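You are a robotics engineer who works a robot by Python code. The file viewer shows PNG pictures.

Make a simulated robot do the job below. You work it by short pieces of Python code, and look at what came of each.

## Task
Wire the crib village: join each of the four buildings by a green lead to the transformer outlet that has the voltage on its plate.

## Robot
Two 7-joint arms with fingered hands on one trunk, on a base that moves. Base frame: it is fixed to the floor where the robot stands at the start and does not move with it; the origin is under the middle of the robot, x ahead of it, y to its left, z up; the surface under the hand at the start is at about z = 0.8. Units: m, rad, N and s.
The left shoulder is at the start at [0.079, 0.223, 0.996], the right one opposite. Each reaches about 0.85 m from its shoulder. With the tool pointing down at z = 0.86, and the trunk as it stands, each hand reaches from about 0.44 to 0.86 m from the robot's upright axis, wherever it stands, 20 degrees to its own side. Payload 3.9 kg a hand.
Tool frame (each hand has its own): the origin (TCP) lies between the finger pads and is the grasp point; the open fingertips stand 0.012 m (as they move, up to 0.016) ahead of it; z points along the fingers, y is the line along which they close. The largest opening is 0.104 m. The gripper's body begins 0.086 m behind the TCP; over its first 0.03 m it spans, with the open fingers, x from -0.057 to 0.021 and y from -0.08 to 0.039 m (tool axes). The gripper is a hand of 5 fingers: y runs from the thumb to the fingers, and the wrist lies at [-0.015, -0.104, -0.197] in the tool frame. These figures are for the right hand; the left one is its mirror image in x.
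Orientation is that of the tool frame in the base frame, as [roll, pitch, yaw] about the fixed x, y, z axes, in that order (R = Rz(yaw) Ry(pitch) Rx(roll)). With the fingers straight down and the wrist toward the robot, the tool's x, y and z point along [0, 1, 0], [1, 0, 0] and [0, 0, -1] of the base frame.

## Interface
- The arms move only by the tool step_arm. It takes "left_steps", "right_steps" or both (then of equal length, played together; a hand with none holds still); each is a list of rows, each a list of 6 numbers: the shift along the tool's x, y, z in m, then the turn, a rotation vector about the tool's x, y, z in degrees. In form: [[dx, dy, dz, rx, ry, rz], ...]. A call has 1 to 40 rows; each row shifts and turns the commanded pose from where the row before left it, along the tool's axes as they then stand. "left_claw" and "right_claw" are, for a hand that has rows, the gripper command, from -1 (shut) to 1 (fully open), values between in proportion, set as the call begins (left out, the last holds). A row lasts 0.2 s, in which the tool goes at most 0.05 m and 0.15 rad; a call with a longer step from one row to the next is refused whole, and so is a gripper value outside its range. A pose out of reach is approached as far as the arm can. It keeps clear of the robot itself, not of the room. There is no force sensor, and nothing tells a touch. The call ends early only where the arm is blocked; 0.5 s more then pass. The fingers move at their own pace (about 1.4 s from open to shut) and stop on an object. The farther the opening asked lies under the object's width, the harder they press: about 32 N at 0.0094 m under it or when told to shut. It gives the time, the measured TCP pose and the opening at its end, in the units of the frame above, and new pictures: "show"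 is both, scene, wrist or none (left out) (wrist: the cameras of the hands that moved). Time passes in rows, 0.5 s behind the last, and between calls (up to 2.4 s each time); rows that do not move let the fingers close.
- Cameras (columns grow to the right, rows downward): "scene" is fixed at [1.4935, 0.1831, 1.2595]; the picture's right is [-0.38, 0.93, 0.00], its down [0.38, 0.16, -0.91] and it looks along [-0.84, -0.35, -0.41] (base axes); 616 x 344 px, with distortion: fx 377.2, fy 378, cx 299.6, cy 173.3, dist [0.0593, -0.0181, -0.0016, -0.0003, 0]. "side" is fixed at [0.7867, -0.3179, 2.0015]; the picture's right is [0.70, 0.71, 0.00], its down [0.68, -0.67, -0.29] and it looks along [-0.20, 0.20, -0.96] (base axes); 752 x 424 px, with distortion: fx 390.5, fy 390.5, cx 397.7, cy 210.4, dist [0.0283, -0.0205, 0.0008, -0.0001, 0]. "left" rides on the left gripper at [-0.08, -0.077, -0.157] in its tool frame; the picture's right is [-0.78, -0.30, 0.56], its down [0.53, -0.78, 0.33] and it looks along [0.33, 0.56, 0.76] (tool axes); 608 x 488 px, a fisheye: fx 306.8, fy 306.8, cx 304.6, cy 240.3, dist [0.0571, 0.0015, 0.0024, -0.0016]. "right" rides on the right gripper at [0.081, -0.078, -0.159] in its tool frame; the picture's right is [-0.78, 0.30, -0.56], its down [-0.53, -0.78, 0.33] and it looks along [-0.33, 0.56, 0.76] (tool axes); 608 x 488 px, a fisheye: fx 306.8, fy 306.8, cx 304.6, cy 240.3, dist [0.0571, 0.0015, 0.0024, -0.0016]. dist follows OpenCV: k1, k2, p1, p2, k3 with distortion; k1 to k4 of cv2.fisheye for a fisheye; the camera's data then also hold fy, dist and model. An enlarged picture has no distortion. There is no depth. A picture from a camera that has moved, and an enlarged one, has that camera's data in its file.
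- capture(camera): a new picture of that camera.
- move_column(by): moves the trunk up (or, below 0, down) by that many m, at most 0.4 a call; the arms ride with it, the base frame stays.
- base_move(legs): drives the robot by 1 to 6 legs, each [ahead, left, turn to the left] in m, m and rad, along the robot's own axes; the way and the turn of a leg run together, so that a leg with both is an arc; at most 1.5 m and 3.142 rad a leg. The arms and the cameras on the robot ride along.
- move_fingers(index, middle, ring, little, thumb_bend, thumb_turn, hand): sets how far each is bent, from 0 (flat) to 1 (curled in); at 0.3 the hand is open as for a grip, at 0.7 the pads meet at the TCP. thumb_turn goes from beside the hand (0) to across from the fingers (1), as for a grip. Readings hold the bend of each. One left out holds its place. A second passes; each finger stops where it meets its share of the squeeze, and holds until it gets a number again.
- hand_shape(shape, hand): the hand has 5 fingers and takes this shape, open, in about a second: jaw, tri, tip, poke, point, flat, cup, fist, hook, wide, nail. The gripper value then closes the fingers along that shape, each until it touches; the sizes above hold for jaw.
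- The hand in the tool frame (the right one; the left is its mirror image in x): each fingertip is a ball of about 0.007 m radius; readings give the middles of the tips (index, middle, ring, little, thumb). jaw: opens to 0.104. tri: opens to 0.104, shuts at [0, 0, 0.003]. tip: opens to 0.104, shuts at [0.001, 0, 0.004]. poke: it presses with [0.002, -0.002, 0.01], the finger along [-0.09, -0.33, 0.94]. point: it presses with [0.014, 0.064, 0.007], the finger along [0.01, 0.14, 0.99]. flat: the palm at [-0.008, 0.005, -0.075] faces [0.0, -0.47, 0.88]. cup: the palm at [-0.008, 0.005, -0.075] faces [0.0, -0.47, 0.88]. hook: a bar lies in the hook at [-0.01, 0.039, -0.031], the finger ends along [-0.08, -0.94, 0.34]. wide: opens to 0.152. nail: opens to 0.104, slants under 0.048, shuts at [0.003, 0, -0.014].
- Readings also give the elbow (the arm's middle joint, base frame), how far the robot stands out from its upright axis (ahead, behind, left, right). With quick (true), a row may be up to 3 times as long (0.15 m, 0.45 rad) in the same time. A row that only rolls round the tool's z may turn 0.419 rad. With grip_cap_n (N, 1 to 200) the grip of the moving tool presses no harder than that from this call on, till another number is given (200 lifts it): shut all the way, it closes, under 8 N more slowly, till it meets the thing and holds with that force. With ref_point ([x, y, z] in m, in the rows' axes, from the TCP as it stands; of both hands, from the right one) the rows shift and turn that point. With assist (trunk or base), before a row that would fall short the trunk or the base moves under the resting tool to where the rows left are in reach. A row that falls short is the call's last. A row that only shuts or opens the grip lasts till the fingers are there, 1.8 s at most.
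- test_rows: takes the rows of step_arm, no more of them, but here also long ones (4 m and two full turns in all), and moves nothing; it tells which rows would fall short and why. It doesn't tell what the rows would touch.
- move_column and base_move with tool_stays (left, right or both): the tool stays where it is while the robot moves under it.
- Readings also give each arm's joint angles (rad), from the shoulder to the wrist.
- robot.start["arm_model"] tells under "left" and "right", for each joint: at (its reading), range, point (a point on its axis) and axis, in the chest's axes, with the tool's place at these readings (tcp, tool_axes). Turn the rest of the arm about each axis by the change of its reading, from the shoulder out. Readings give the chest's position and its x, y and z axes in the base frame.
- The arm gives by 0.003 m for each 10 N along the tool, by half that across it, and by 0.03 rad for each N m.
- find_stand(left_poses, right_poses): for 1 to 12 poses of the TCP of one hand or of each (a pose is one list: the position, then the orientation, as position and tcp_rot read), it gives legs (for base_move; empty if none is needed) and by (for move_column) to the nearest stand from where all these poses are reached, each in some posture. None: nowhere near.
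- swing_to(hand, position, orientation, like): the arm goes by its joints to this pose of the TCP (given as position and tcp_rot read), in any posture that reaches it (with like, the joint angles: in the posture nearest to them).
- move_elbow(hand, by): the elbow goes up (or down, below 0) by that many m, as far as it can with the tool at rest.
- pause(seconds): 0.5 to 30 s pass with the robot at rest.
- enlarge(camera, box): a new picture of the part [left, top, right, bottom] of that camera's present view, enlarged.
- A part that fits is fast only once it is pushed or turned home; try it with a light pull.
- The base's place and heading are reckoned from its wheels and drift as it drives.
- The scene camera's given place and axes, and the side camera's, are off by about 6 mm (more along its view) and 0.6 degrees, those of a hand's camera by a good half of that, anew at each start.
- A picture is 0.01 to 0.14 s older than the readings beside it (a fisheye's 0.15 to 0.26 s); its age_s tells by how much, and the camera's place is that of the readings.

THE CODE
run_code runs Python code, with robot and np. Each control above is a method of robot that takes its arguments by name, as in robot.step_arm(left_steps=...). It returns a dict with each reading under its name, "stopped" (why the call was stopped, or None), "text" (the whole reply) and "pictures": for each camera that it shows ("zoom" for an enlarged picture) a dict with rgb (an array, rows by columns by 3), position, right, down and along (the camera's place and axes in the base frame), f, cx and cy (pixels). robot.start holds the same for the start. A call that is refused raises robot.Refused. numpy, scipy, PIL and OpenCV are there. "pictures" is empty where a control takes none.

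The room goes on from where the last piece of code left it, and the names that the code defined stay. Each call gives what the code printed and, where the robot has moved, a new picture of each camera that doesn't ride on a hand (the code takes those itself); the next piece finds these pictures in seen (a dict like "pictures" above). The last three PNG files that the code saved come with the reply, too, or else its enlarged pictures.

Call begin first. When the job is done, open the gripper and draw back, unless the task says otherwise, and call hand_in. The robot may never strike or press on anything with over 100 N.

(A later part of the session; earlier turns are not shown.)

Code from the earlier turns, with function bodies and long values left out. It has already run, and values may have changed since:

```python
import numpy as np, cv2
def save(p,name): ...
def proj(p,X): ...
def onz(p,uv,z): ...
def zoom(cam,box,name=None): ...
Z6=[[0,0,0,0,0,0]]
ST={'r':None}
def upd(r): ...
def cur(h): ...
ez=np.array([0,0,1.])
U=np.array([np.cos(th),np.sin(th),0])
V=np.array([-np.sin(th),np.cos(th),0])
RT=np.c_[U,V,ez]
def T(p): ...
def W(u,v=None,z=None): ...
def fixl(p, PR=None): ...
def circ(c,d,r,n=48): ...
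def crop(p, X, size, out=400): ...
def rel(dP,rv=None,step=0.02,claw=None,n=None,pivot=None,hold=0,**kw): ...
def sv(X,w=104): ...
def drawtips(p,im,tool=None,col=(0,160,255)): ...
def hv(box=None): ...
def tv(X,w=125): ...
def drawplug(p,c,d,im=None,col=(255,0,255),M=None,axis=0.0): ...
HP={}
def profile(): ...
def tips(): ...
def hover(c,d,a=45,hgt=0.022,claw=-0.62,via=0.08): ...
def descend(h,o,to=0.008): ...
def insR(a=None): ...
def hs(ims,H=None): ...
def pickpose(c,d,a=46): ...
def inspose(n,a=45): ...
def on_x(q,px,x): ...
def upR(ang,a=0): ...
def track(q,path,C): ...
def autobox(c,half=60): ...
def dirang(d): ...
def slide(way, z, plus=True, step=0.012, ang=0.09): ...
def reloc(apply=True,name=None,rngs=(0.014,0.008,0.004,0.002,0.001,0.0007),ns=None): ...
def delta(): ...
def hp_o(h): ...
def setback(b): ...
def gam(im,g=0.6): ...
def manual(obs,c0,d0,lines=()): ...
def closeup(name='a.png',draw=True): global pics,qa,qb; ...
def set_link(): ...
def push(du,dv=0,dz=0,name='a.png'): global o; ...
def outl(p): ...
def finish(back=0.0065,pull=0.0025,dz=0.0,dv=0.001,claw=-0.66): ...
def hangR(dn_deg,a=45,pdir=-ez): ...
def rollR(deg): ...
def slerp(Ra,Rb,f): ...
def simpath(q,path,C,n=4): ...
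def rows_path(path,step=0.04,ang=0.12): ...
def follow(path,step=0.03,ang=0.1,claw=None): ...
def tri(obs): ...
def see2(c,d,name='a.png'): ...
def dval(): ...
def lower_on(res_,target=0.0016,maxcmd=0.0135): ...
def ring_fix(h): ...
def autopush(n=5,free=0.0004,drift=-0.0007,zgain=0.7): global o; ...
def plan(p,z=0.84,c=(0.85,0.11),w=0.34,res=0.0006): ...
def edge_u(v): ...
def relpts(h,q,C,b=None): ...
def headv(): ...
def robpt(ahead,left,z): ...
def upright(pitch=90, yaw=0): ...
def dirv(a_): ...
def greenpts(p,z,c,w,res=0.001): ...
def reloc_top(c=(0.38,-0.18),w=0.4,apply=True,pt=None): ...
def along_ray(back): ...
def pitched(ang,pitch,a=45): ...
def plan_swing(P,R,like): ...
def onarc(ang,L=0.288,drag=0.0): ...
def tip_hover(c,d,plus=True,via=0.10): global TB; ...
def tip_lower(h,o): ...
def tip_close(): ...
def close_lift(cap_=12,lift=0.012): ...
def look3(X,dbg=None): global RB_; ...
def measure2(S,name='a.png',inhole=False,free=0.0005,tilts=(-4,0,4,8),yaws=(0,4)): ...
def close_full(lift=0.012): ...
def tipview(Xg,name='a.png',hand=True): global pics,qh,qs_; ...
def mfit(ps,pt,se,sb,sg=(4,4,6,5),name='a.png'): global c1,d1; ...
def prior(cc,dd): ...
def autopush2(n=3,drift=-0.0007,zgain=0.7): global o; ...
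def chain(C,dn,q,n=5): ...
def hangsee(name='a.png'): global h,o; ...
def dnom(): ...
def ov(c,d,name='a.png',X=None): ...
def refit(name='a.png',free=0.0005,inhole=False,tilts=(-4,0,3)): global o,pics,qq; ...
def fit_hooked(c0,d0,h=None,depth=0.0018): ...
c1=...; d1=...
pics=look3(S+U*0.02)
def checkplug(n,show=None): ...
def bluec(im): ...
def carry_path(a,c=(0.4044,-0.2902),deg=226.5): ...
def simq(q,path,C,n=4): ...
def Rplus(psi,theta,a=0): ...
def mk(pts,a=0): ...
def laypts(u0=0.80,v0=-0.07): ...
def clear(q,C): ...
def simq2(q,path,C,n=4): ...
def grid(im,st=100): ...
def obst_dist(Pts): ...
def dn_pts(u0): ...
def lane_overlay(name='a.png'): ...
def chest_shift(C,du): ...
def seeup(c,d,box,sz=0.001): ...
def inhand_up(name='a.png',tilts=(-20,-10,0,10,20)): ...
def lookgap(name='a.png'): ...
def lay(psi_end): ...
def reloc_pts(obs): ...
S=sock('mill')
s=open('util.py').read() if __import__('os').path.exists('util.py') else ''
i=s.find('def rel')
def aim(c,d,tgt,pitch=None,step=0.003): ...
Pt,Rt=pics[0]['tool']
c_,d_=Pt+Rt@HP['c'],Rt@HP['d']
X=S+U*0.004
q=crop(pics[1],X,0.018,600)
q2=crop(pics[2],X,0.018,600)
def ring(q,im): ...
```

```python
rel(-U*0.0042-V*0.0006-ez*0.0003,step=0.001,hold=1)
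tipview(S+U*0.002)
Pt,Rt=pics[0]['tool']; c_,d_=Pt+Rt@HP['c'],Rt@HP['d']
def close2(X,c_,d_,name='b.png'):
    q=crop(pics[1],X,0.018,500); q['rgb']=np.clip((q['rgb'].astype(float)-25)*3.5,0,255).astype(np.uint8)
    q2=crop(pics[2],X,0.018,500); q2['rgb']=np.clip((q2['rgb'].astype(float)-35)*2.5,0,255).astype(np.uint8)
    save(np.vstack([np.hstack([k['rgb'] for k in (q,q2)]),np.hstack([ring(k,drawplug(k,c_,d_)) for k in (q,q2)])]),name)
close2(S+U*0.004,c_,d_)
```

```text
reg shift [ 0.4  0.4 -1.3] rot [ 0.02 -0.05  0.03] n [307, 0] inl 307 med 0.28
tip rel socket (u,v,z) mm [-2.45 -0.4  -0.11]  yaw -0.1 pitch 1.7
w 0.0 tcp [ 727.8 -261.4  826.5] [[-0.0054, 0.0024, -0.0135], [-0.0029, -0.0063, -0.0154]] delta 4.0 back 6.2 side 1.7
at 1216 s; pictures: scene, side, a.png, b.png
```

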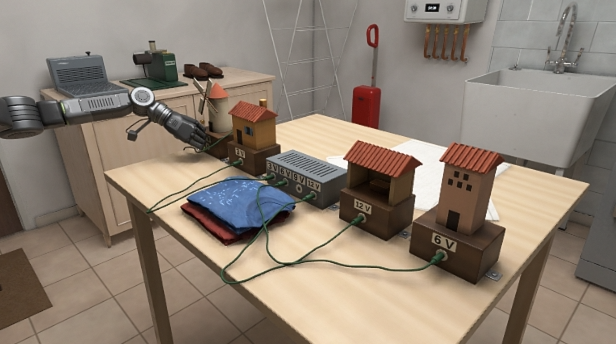

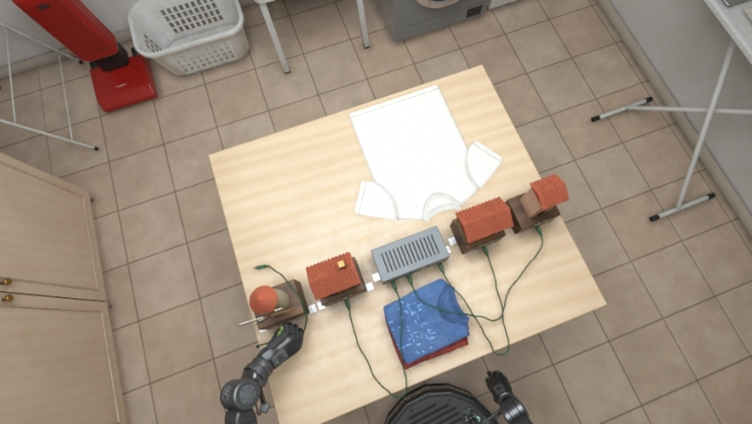

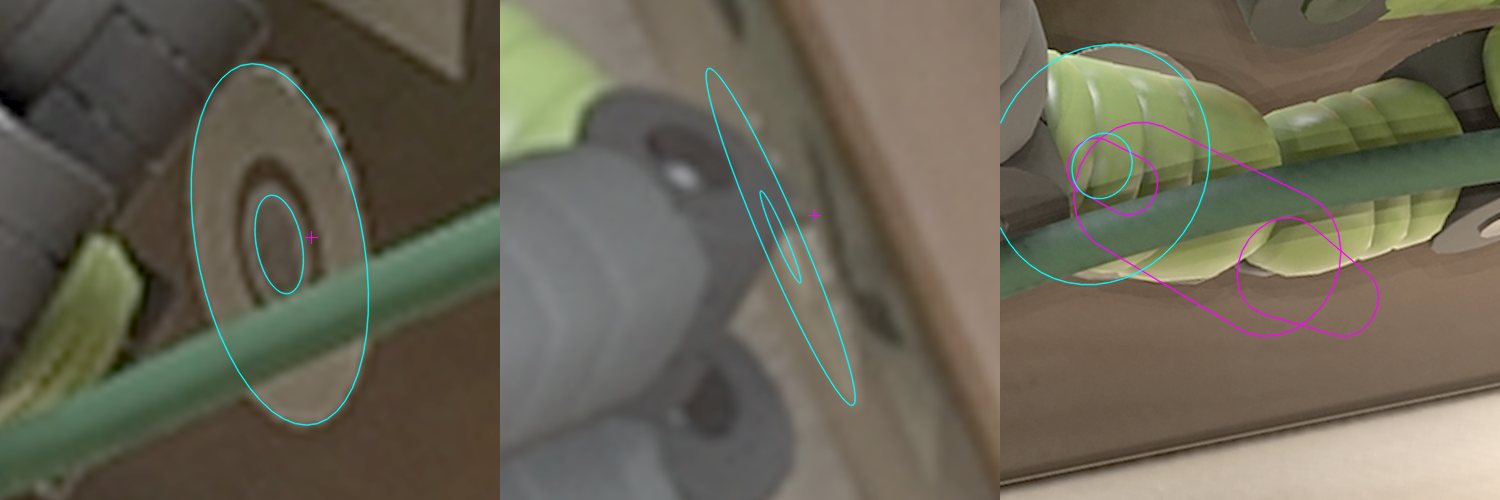

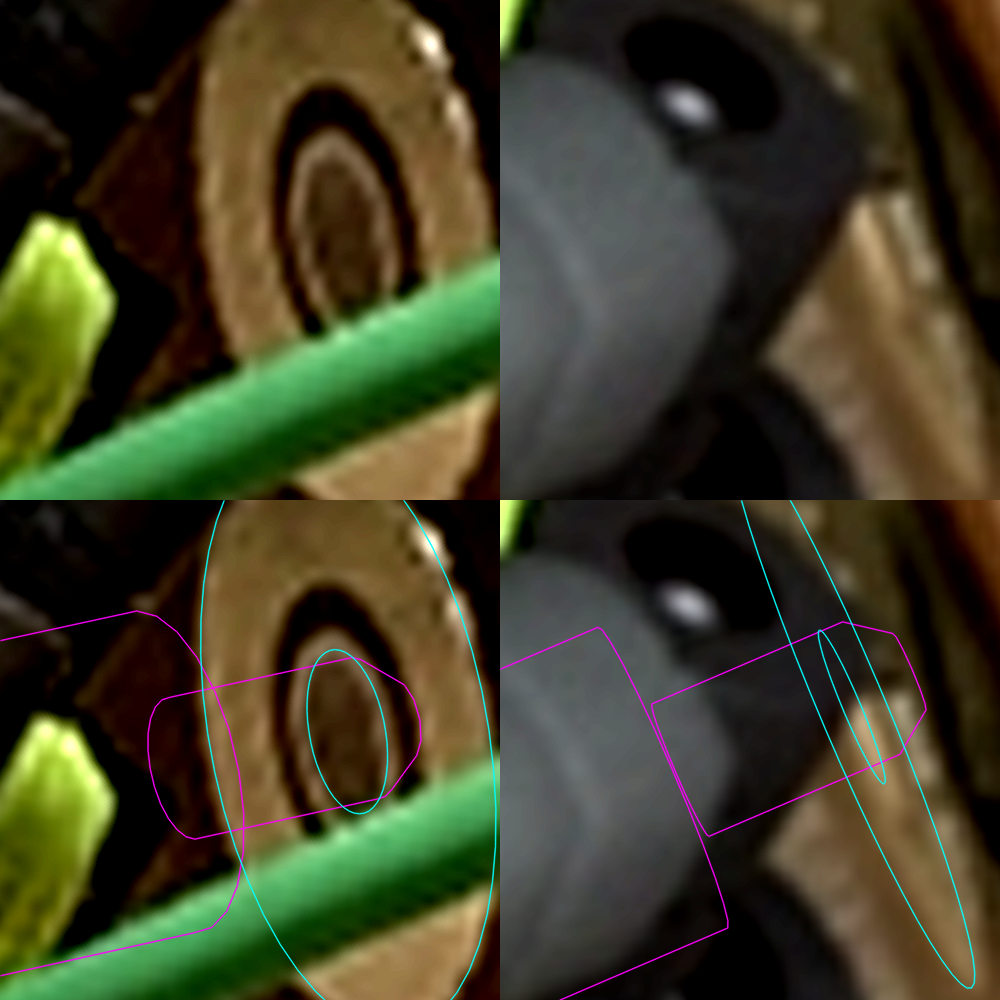

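```python
r=robot.capture(camera='left')
a=r['pictures']['left']['rgb']
save(hs([sv(W(0.78,-0.27,0.83),150),tv(W(0.75,-0.25,0.83),200)],424),'b.png')
save(a,'a.png')
```

```text
at 1219 s; pictures: b.png, a.png
```

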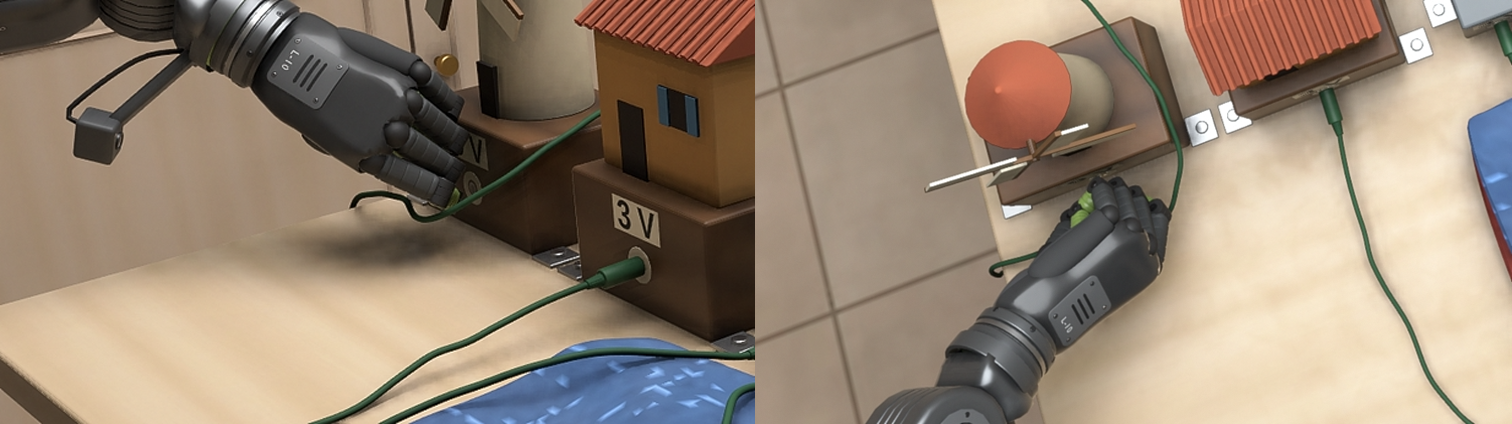

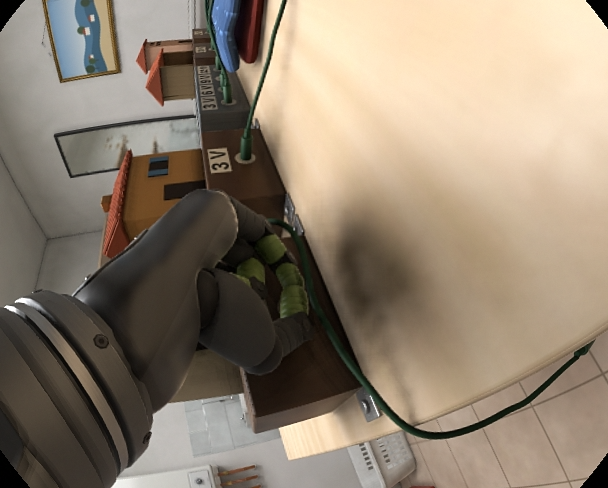

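```python
a1=tv(W(0.68,-0.27,0.83),160)
robot.pause(seconds=1.0)
a2=tv(W(0.68,-0.27,0.83),160)
save(hs([a1,a2],500),'a.png')
b=fixl(zoom('left',[380,250,608,488])); b2=fixl(zoom('left',[220,170,400,350]))
save(hs([b,b2],600),'b.png')
```

```text
at 1223 s; pictures: scene, side, a.png, b.png
```

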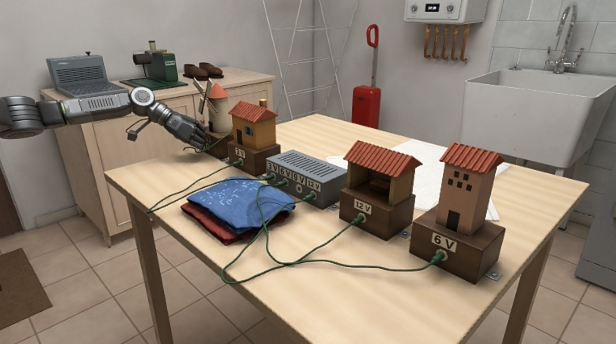

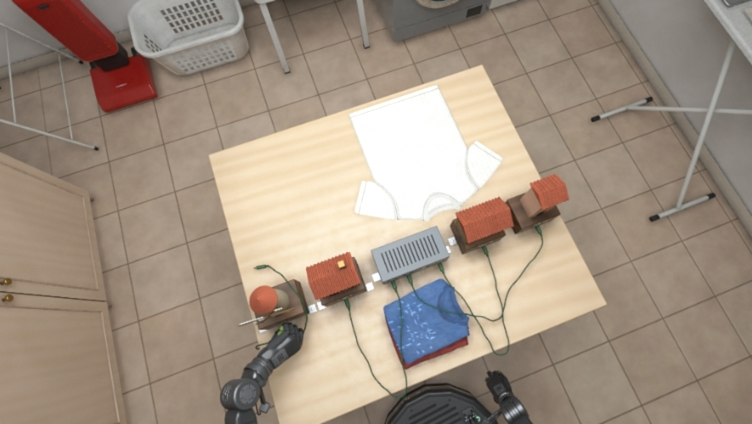

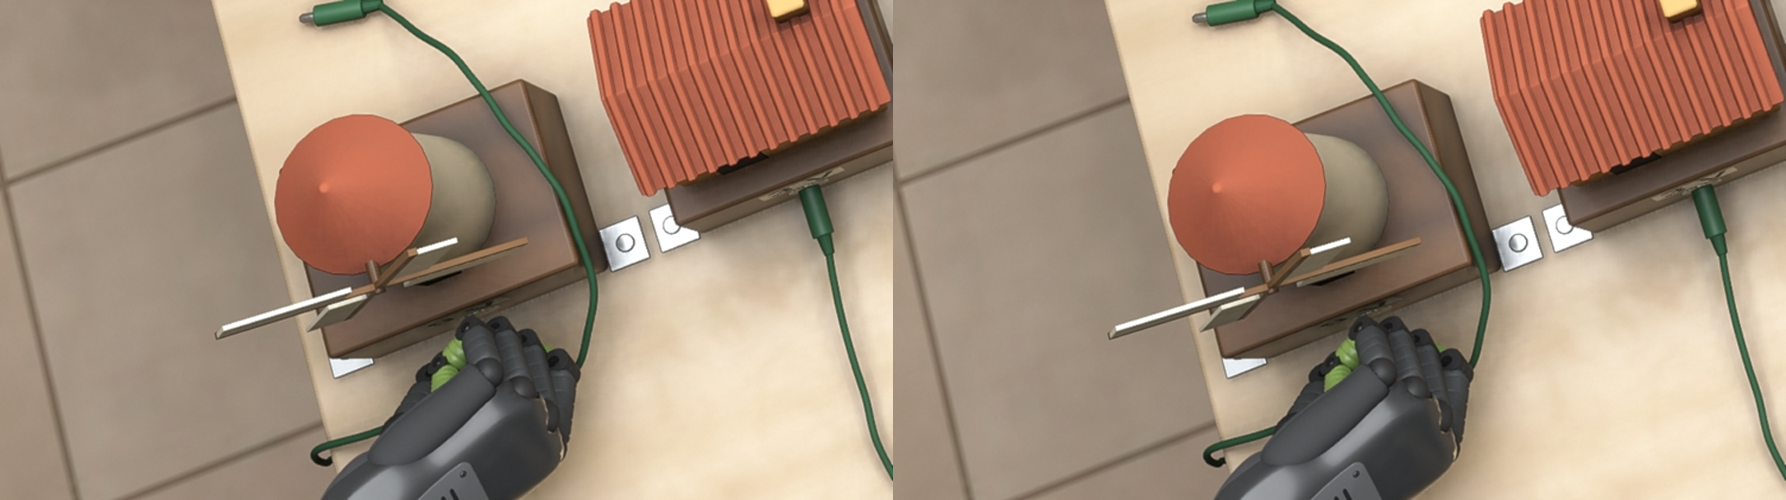

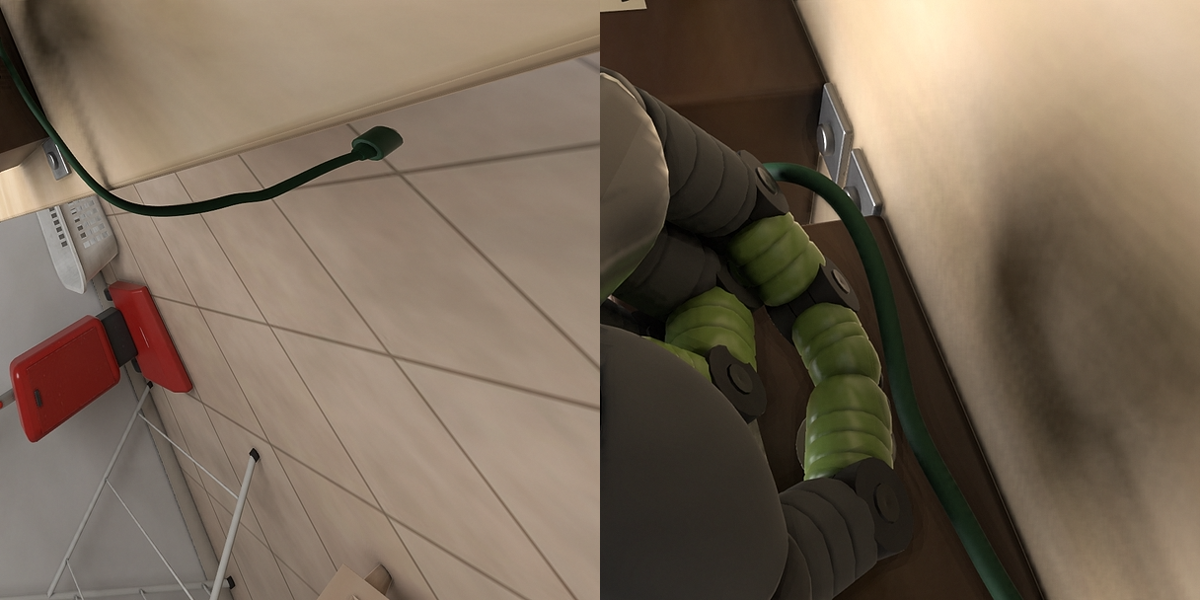

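```python
rel(U*0.003+ez*0.012,step=0.003); rel(U*0.010+ez*0.03,step=0.008); rel(U*0.05+ez*0.04,step=0.015,hold=1)
ps_=sv(W(0.75,-0.29,0.82),130); pt_=tv(W(0.68,-0.27,0.83),160); ph_=hv([150,130,608,488])
save(hs([ps_,pt_],500),'a.png'); save(ph_['rgb'],'b.png'); print(T(cur('left')[0]))
```

```text
[ 0.7916 -0.2633  0.9078]
at 1229 s; pictures: scene, side, a.png, b.png
```

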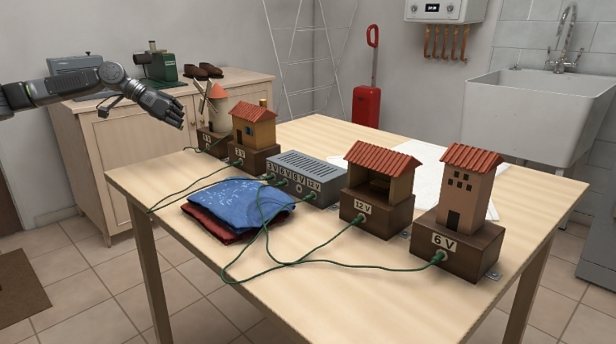

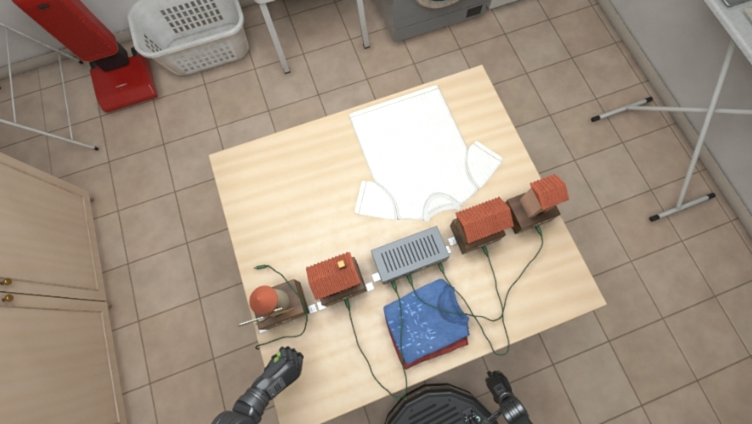

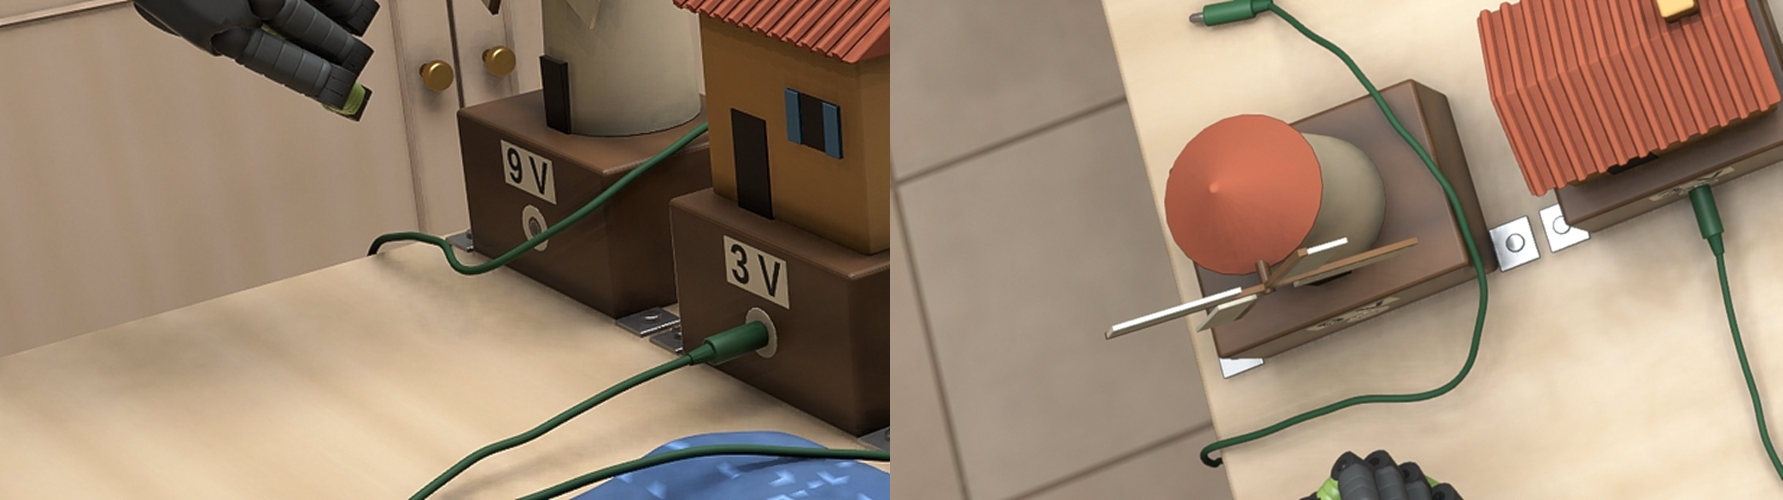

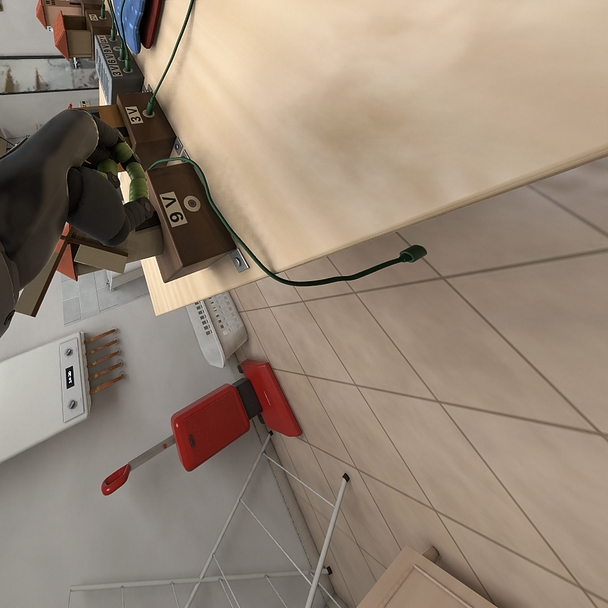

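```python
def gmask(p):
    a=p['rgb'].astype(float); return ((a[...,1]>a[...,0]*1.25)&(a[...,1]>a[...,2]*1.05)&(a[...,1]>20)).astype(np.uint8)
def cord3(pa,pts,others,zs=np.arange(0.60,0.89,0.0005)):
    dts=[cv2.distanceTransform(gmask(p),cv2.DIST_L2,3) for p in others]; out=[]
    for px in pts:
        Xs=np.array([onz(pa,px,z) for z in zs]); line=[]
        for p,dt in zip(others,dts):
            uv=np.array([proj(p,X) for X in Xs]); ok=(uv[:,0]>0)&(uv[:,1]>0)&(uv[:,0]<dt.shape[1]-1)&(uv[:,1]<dt.shape[0]-1)
            sc=np.zeros(len(zs)); sc[ok]=dt[np.round(uv[ok,1]).astype(int),np.round(uv[ok,0]).astype(int)]
            lab,nl=__import__('scipy').ndimage.label(sc>0)
            line.append([round(float(np.average(zs[lab==k],weights=sc[lab==k])),4) for k in range(1,nl+1)])
        print(px,[(z,T(onz(pa,px,z))[:2].round(4).tolist()) for z in line[0]],line[1:])
sc_=pt_['rgb'].shape[0]/500
pts=[(1483,280),(1480,330),(1470,370),(1445,392),(1400,398),(1360,402),(1320,412),(1280,428),(1240,440),(1212,447)]
cord3(pt_,[((x-891)*sc_,y*sc_) for x,y in pts],[ps_,ph_],zs=np.arange(0.78,0.89,0.0005))
```

```text
(498.464, 235.76) [(0.8605, [0.7227, -0.1989])] [[0.796, 0.8595]]
(495.938, 277.86) [(0.848, [0.7444, -0.21])] [[0.8232, 0.8473]]
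(487.518, 311.53999999999996) [(0.8373, [0.7604, -0.2227])] [[0.8382]]
(466.46799999999996, 330.06399999999996) [(0.8312, [0.7657, -0.2391])] [[0.83, 0.8337, 0.8775]]
(428.578, 335.116) [(0.828, [0.7601, -0.2622])] [[0.8277]]
(394.89799999999997, 338.484) [(0.8272, [0.7546, -0.2821]), (0.8302, [0.7548, -0.2813])] [[0.829]]
(361.21799999999996, 346.904) [(0.8257, [0.7519, -0.3029])] [[0.825, 0.8277]]
(327.538, 360.376) [(0.8206, [0.7517, -0.3257])] [[0.8207]]
(293.858, 370.47999999999996) [(0.8132, [0.7495, -0.3488])] [[0.8117]]
(270.282, 376.37399999999997) [] [[0.7992]]
at 1229 s; pictures: none, as the robot has not moved
```

```python
def cordR(a,yaw=0):
    f=dirv(180+yaw); ar=np.radians(a); y=f*np.cos(ar)+ez*np.sin(ar); z=f*np.sin(ar)-ez*np.cos(ar); return np.c_[np.cross(y,z),y,z]
Rc=cordR(25,-7); Xc=W(0.7525,-0.297,0.8262)
pth=[((0.83,-0.28,0.92),cur('left')[1]),((0.80,-0.297,0.90),Rc),(tuple(T(Xc-Rc[:,2]*0.035).round(4)),Rc)]
rows,ends=rows_path(pth+[(tuple(T(Xc).round(4)),Rc),((0.85,-0.15,0.92),cordR(25,0)),((0.93,-0.12,0.90),cordR(25,0))],0.05,0.15)
print(len(rows),robot.test_rows(left_steps=rows)['text'])
print(ST['r']['left_joint angles'])
print(s[s.find('def follow'):s.find('def follow')+700])
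```

```text
21 every row is in reach
left fingertips at the last pose, as now bent (base frame): [[0.789, -0.503, 0.914], [0.807, -0.524, 0.951], [0.805, -0.541, 0.956], [0.804, -0.553, 0.961], [0.797, -0.508, 0.911]]
[1.134, 0.955, -0.932, 1.555, 1.761, -0.897, -1.634]
at 1231 s; pictures: scene, side
```

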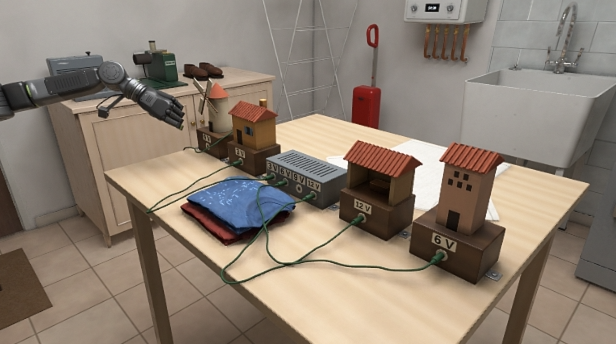

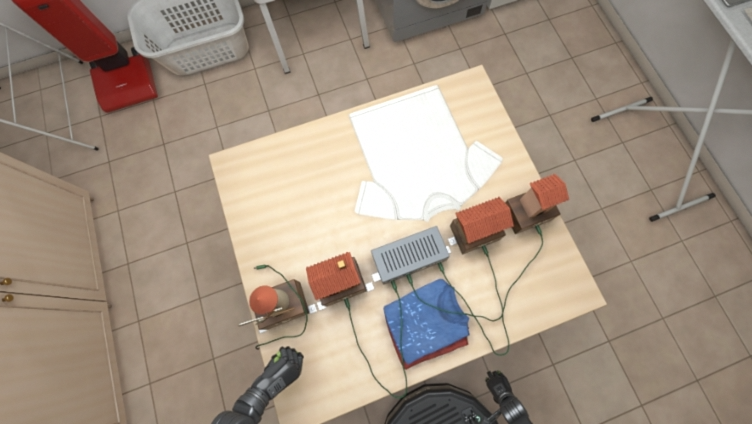

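```python
follow([((0.84,-0.28,0.93),cur('left')[1])])
upd(robot.hand_shape(shape='jaw',hand='left'))
follow([((0.81,-0.297,0.91),Rc)],claw=-0.55); print(ST['r']['left_fingertips'])
follow([(tuple(T(Xc-Rc[:,2]*0.03).round(4)),Rc)],step=0.015)
r=ST['r']; print(T(cur('left')[0]),r['left_grip_width'],r['left_joint angles'],[T(cur('left')[0]+cur('left')[1]@np.array(f)).round(4).tolist() for f in r['left_fingertips']])
ps_=sv(W(0.75,-0.29,0.85),110); ph_=hv([200,160,440,400])
hq=dict(ph_); hq['rgb']=gam(ph_['rgb'],0.7); im=drawtips(hq,hq['rgb'].copy()); cv2.drawMarker(im,tuple(np.round(proj(hq,Xc)).astype(int).tolist()),(255,0,255),cv2.MARKER_CROSS,14,1)
save(hs([ps_['rgb'],im],560),'a.png')
```

```text
(0.84, -0.28, 0.93) err 1.0 [1.08, 1.117, -0.878, 1.738, 1.81, -0.89, -1.587] elbow [ 1.24 -0.5   1.03] w 0.0
(0.81, -0.297, 0.91) err 1.6 [0.864, 1.021, -0.735, 1.904, 0.661, -0.848, 0.641] elbow [ 1.24 -0.48  0.99] w 0.0219
[[-0.0059, 0.0194, 0.0045], [0.0105, 0.0192, 0.0033], [0.0273, 0.0194, -0.0005], [0.0429, 0.0215, -0.0129], [0.0003, -0.0204, 0.0031]]
(np.float64(0.7651), np.float64(-0.2985), np.float64(0.8534)) err 2.2 [0.871, 0.888, -0.815, 1.667, 0.6, -0.702, 0.578] elbow [ 1.21 -0.46  0.96] w 0.0219
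[ 0.7638 -0.2969  0.8526] 0.0219 [0.871, 0.888, -0.815, 1.667, 0.6, -0.702, 0.578] [[0.7452, -0.2886, 0.8567], [0.7438, -0.305, 0.8577], [0.7431, -0.3218, 0.8613], [0.7445, -0.3377, 0.8735], [0.7808, -0.2994, 0.8412]]
at 1241 s; pictures: scene, side, a.png
```

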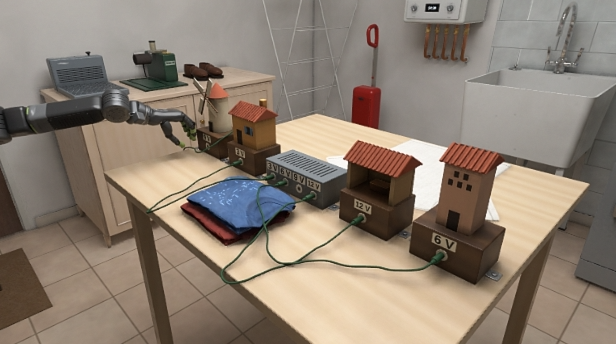

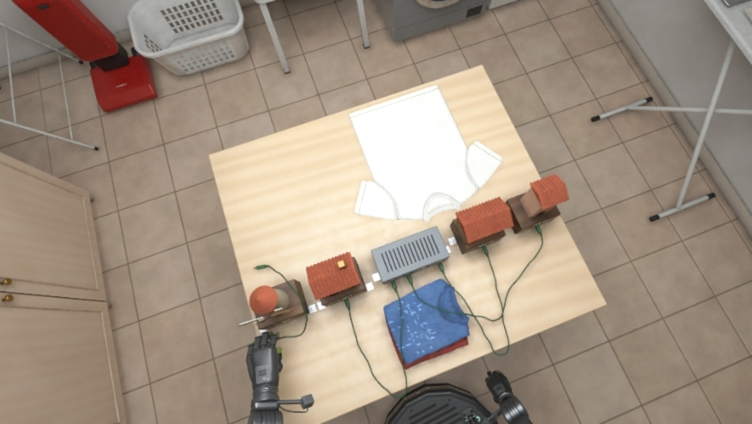

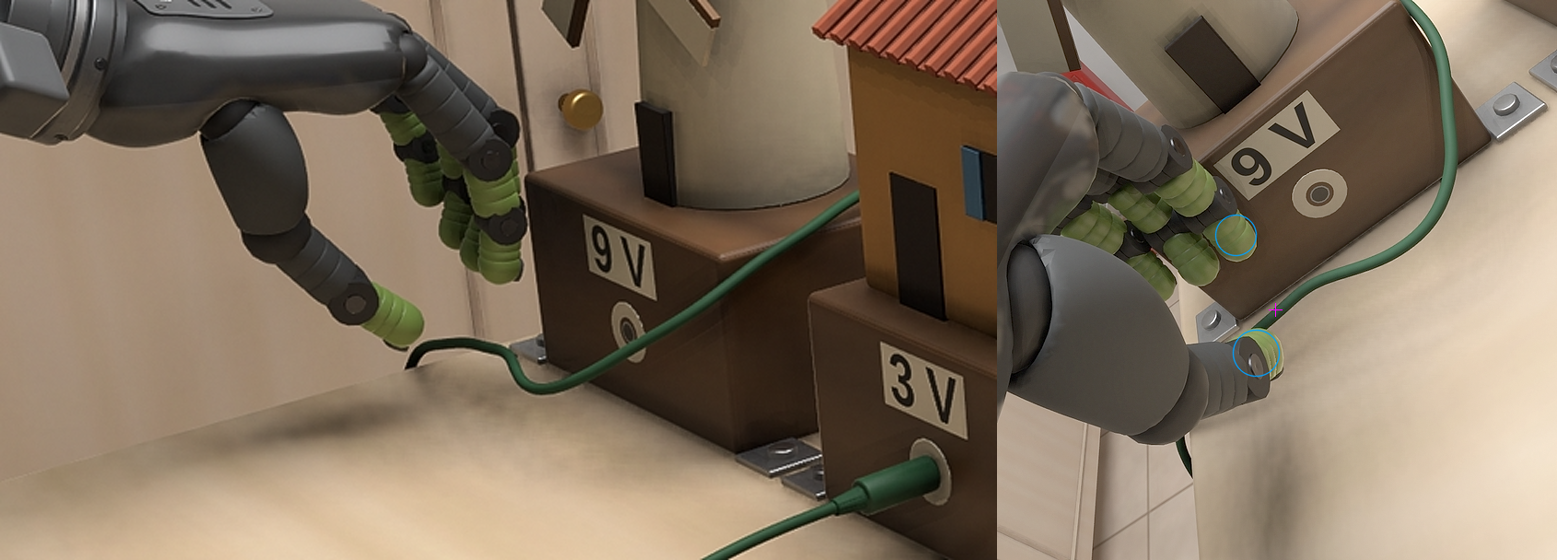

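```python
follow([(tuple(T(Xc-Rc[:,2]*0.0028).round(4)),Rc)],step=0.006,claw=-0.66)
rel([0,0,0],hold=1)
def cordsee(X,name='a.png',box=[230,190,390,350]):
    global ps_,ph_
    r=ST['r']; Pt,Rt=cur('left'); print(T(Pt),r['left_grip_width'],np.array(r['left_fingertips'])[[0,1,4]].tolist())
    ps_=sv(X,104); ph_=hv(box); q=crop(ps_,X,0.07,560); q['rgb']=gam(q['rgb'],0.7); q['tool']=ph_['tool']
    hq=dict(ph_); hq['rgb']=gam(ph_['rgb'],0.7)
    save(hs([drawtips(q,q['rgb'].copy()),drawtips(hq,hq['rgb'].copy())],560),name)
cordsee(Xc)
```

```text
(np.float64(0.7537), np.float64(-0.2971), np.float64(0.8287)) err 0.8 [0.855, 0.848, -0.826, 1.59, 0.578, -0.646, 0.559] elbow [ 1.21 -0.45  0.95] w 0.0167
[ 0.7531 -0.2976  0.8294] 0.0167 [[-0.0061, 0.0161, 0.0044], [0.0107, 0.0156, 0.0035], [-0.0001, -0.0169, 0.0029]]
at 1242 s; pictures: scene, side, a.png
```

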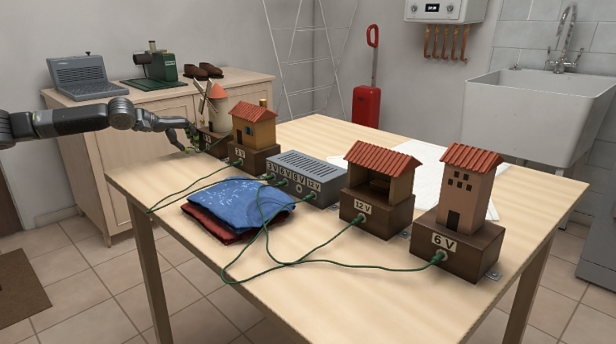

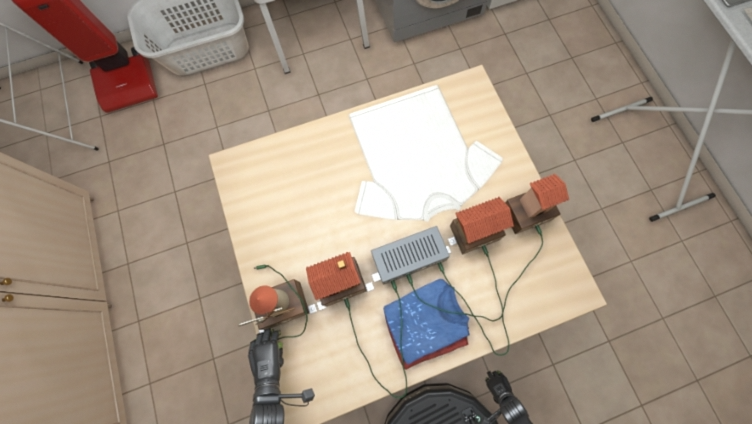

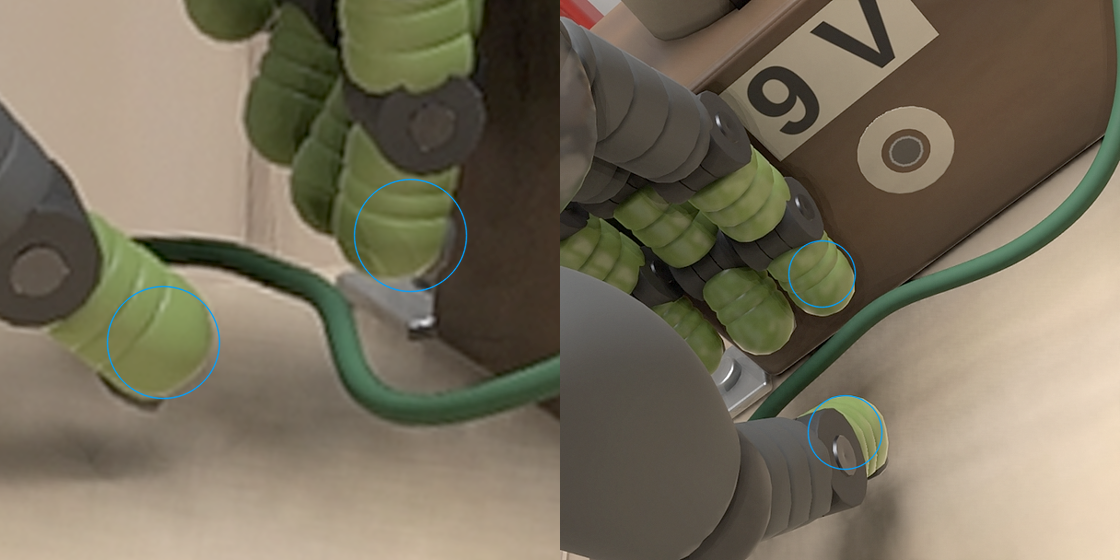

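```python
r=upd(robot.step_arm(left_steps=Z6,left_claw=-1,grip_cap_n=15)); r=upd(robot.pause(seconds=0.6))
cordsee(Xc)
```

```text
[ 0.753  -0.2976  0.8294] 0.0 [[-0.0076, 0.0043, 0.0045], [0.0116, 0.0011, 0.0042], [-0.0009, -0.0093, 0.0045]]
at 1245 s; pictures: scene, side, a.png
```

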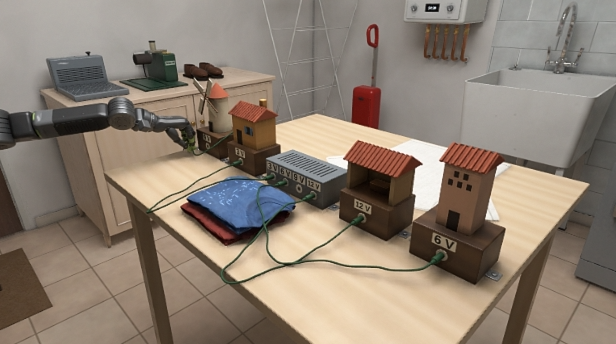

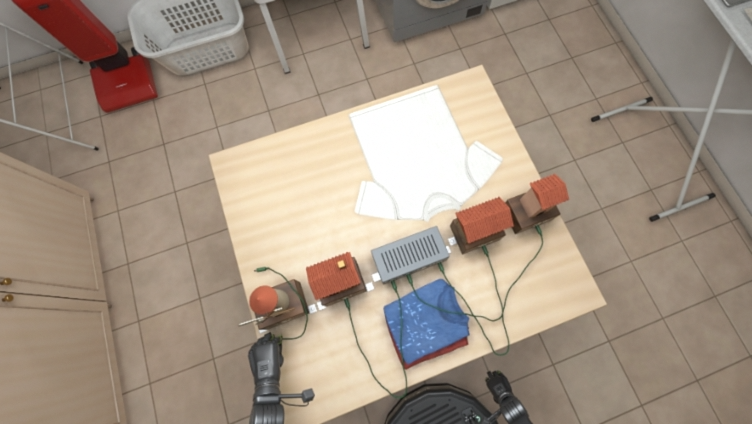

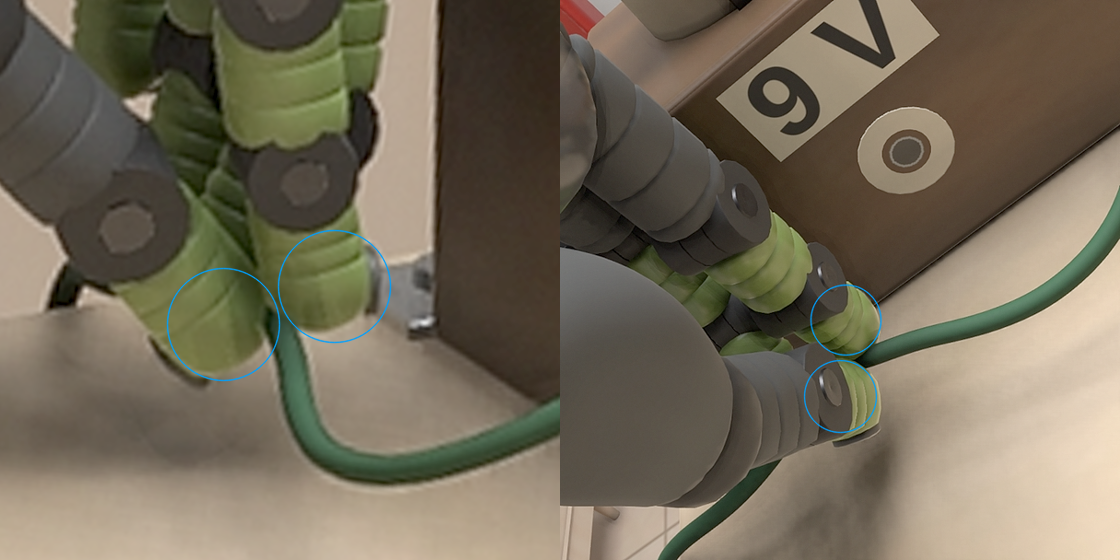

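```python
rel(U*0.012+V*0.015+ez*0.025,step=0.008); rel(U*0.02+V*0.05+ez*0.015,step=0.012,hold=1)
r=ST['r']; print(T(cur('left')[0]),r['left_grip_width'],np.array(r['left_fingertips'])[[0,1,4]].tolist())
save(hs([sv(W(0.78,-0.27,0.84),150),tv(W(0.70,-0.25,0.83),200),hv([150,150,500,488])],440),'a.png')
```

```text
[ 0.7873 -0.2328  0.8684] 0.0 [[-0.0084, 0.0041, 0.0045], [0.0114, -0.0034, 0.0035], [-0.002, -0.0079, 0.0052]]
at 1250 s; pictures: scene, side
```

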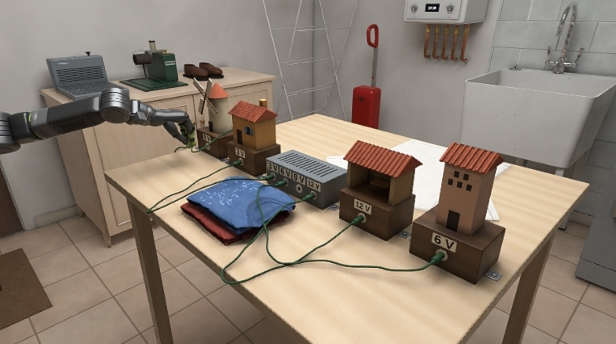

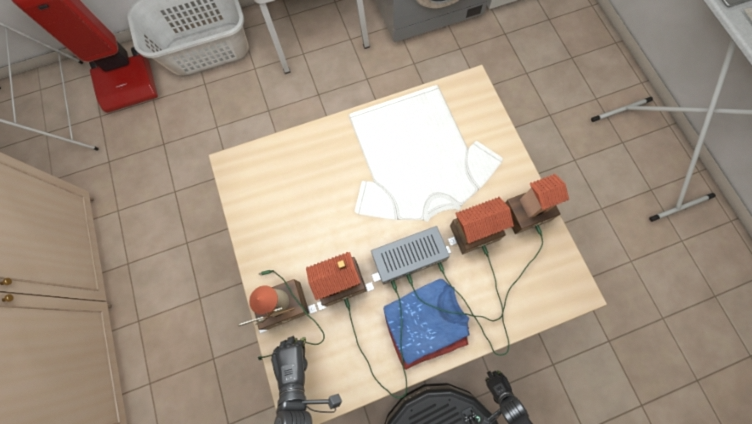

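View /workdir/runs/start0/a.png

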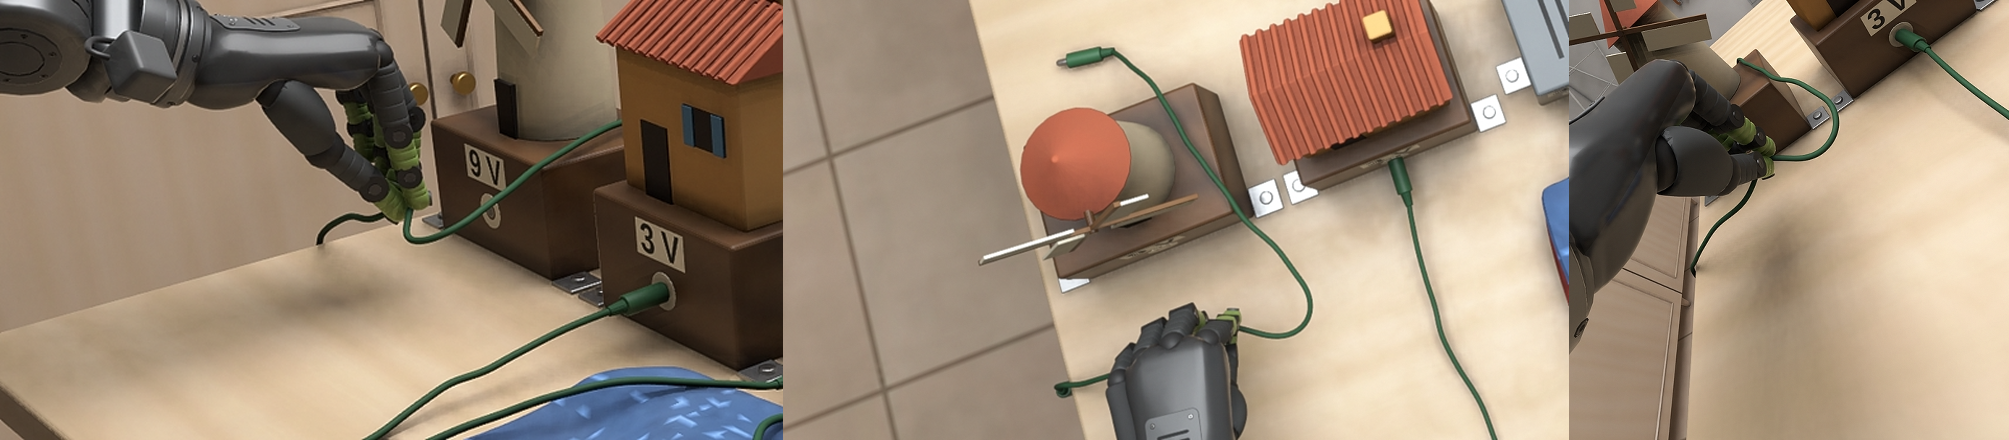

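```python
follow([((0.825,-0.16,0.925),cordR(25,5))],step=0.015); rel([0,0,0],hold=0)
r=ST['r']; print(T(cur('left')[0]),r['left_grip_width'],np.array(r['left_fingertips'])[[0,1,4]].tolist())
def tw(X=(0.78,-0.22,0.85),w=170,w2=210,name='a.png'): save(hs([sv(W(*X),w),tv(W(X[0]-0.04,X[1],X[2]),w2)],500),name)
tw()
```

```text
(0.825, -0.16, 0.925) err 1.8 [0.925, 0.588, -0.824, 2.059, 0.178, -1.454, 0.941] elbow [ 1.16 -0.39  0.93] w 0.0
[ 0.8235 -0.1606  0.9245] 0.0 [[-0.0099, 0.0052, 0.0049], [0.0114, -0.0034, 0.0035], [-0.002, -0.0079, 0.0052]]
at 1254 s; pictures: scene, side, a.png
```

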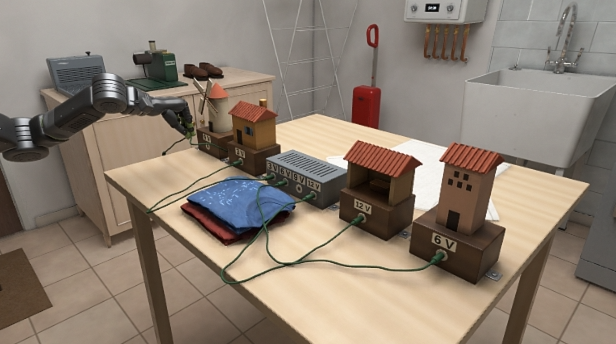

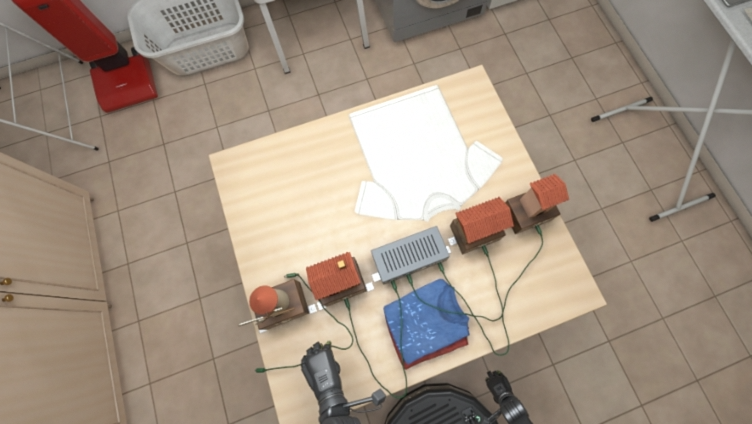

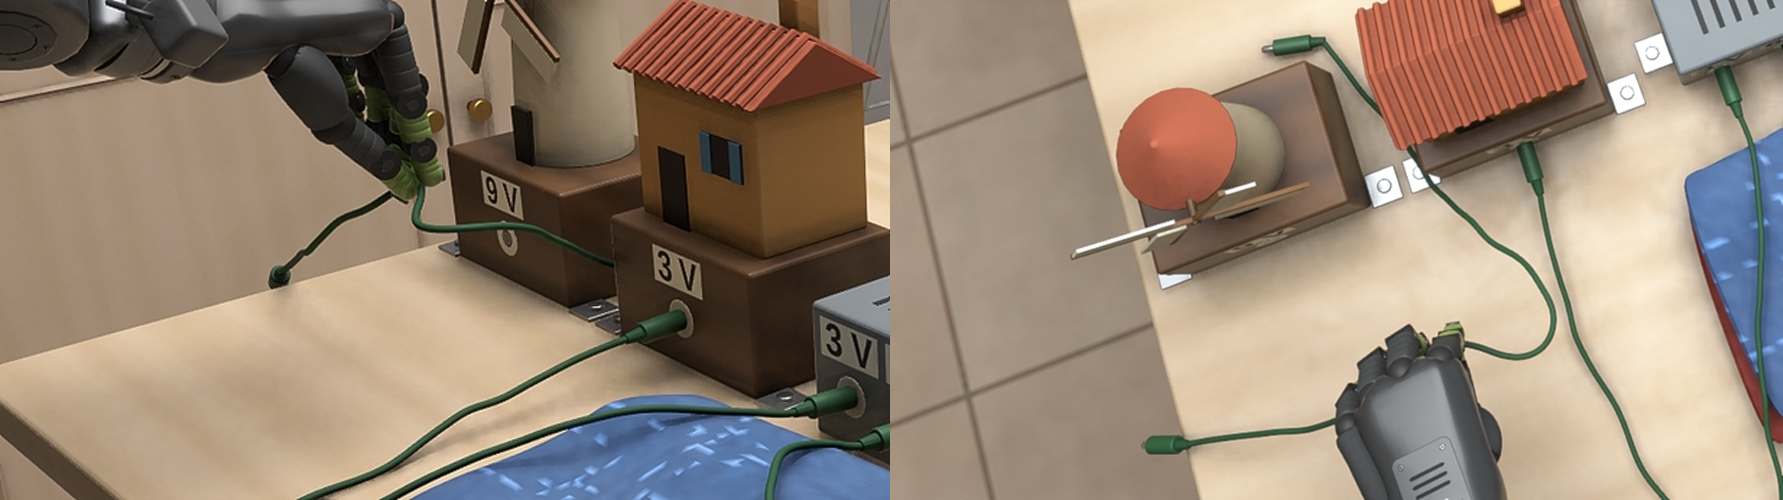

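```python
follow([((0.86,-0.11,0.925),cordR(33,-5)),((0.895,-0.065,0.91),cordR(38,-18))],step=0.015)
r=ST['r']; print(T(cur('left')[0]),r['left_grip_width'],np.array(r['left_fingertips'])[[0,1,4]].tolist())
tw((0.82,-0.18,0.85),190,220)
```

```text
(0.86, -0.11, 0.925) err 0.8 [0.827, 0.597, -0.887, 2.215, 0.026, -1.339, 0.955] elbow [ 1.17 -0.39  0.91] w 0.0
(0.895, -0.065, 0.91) err 1.9 [0.738, 0.658, -0.955, 2.285, -0.03, -1.08, 0.951] elbow [ 1.2 -0.4  0.9] w 0.0
[ 0.8954 -0.0632  0.9098] 0.0 [[-0.0099, 0.0052, 0.0049], [0.0103, -0.0032, 0.0034], [-0.0033, -0.0083, 0.0054]]
at 1257 s; pictures: scene, side, a.png
```

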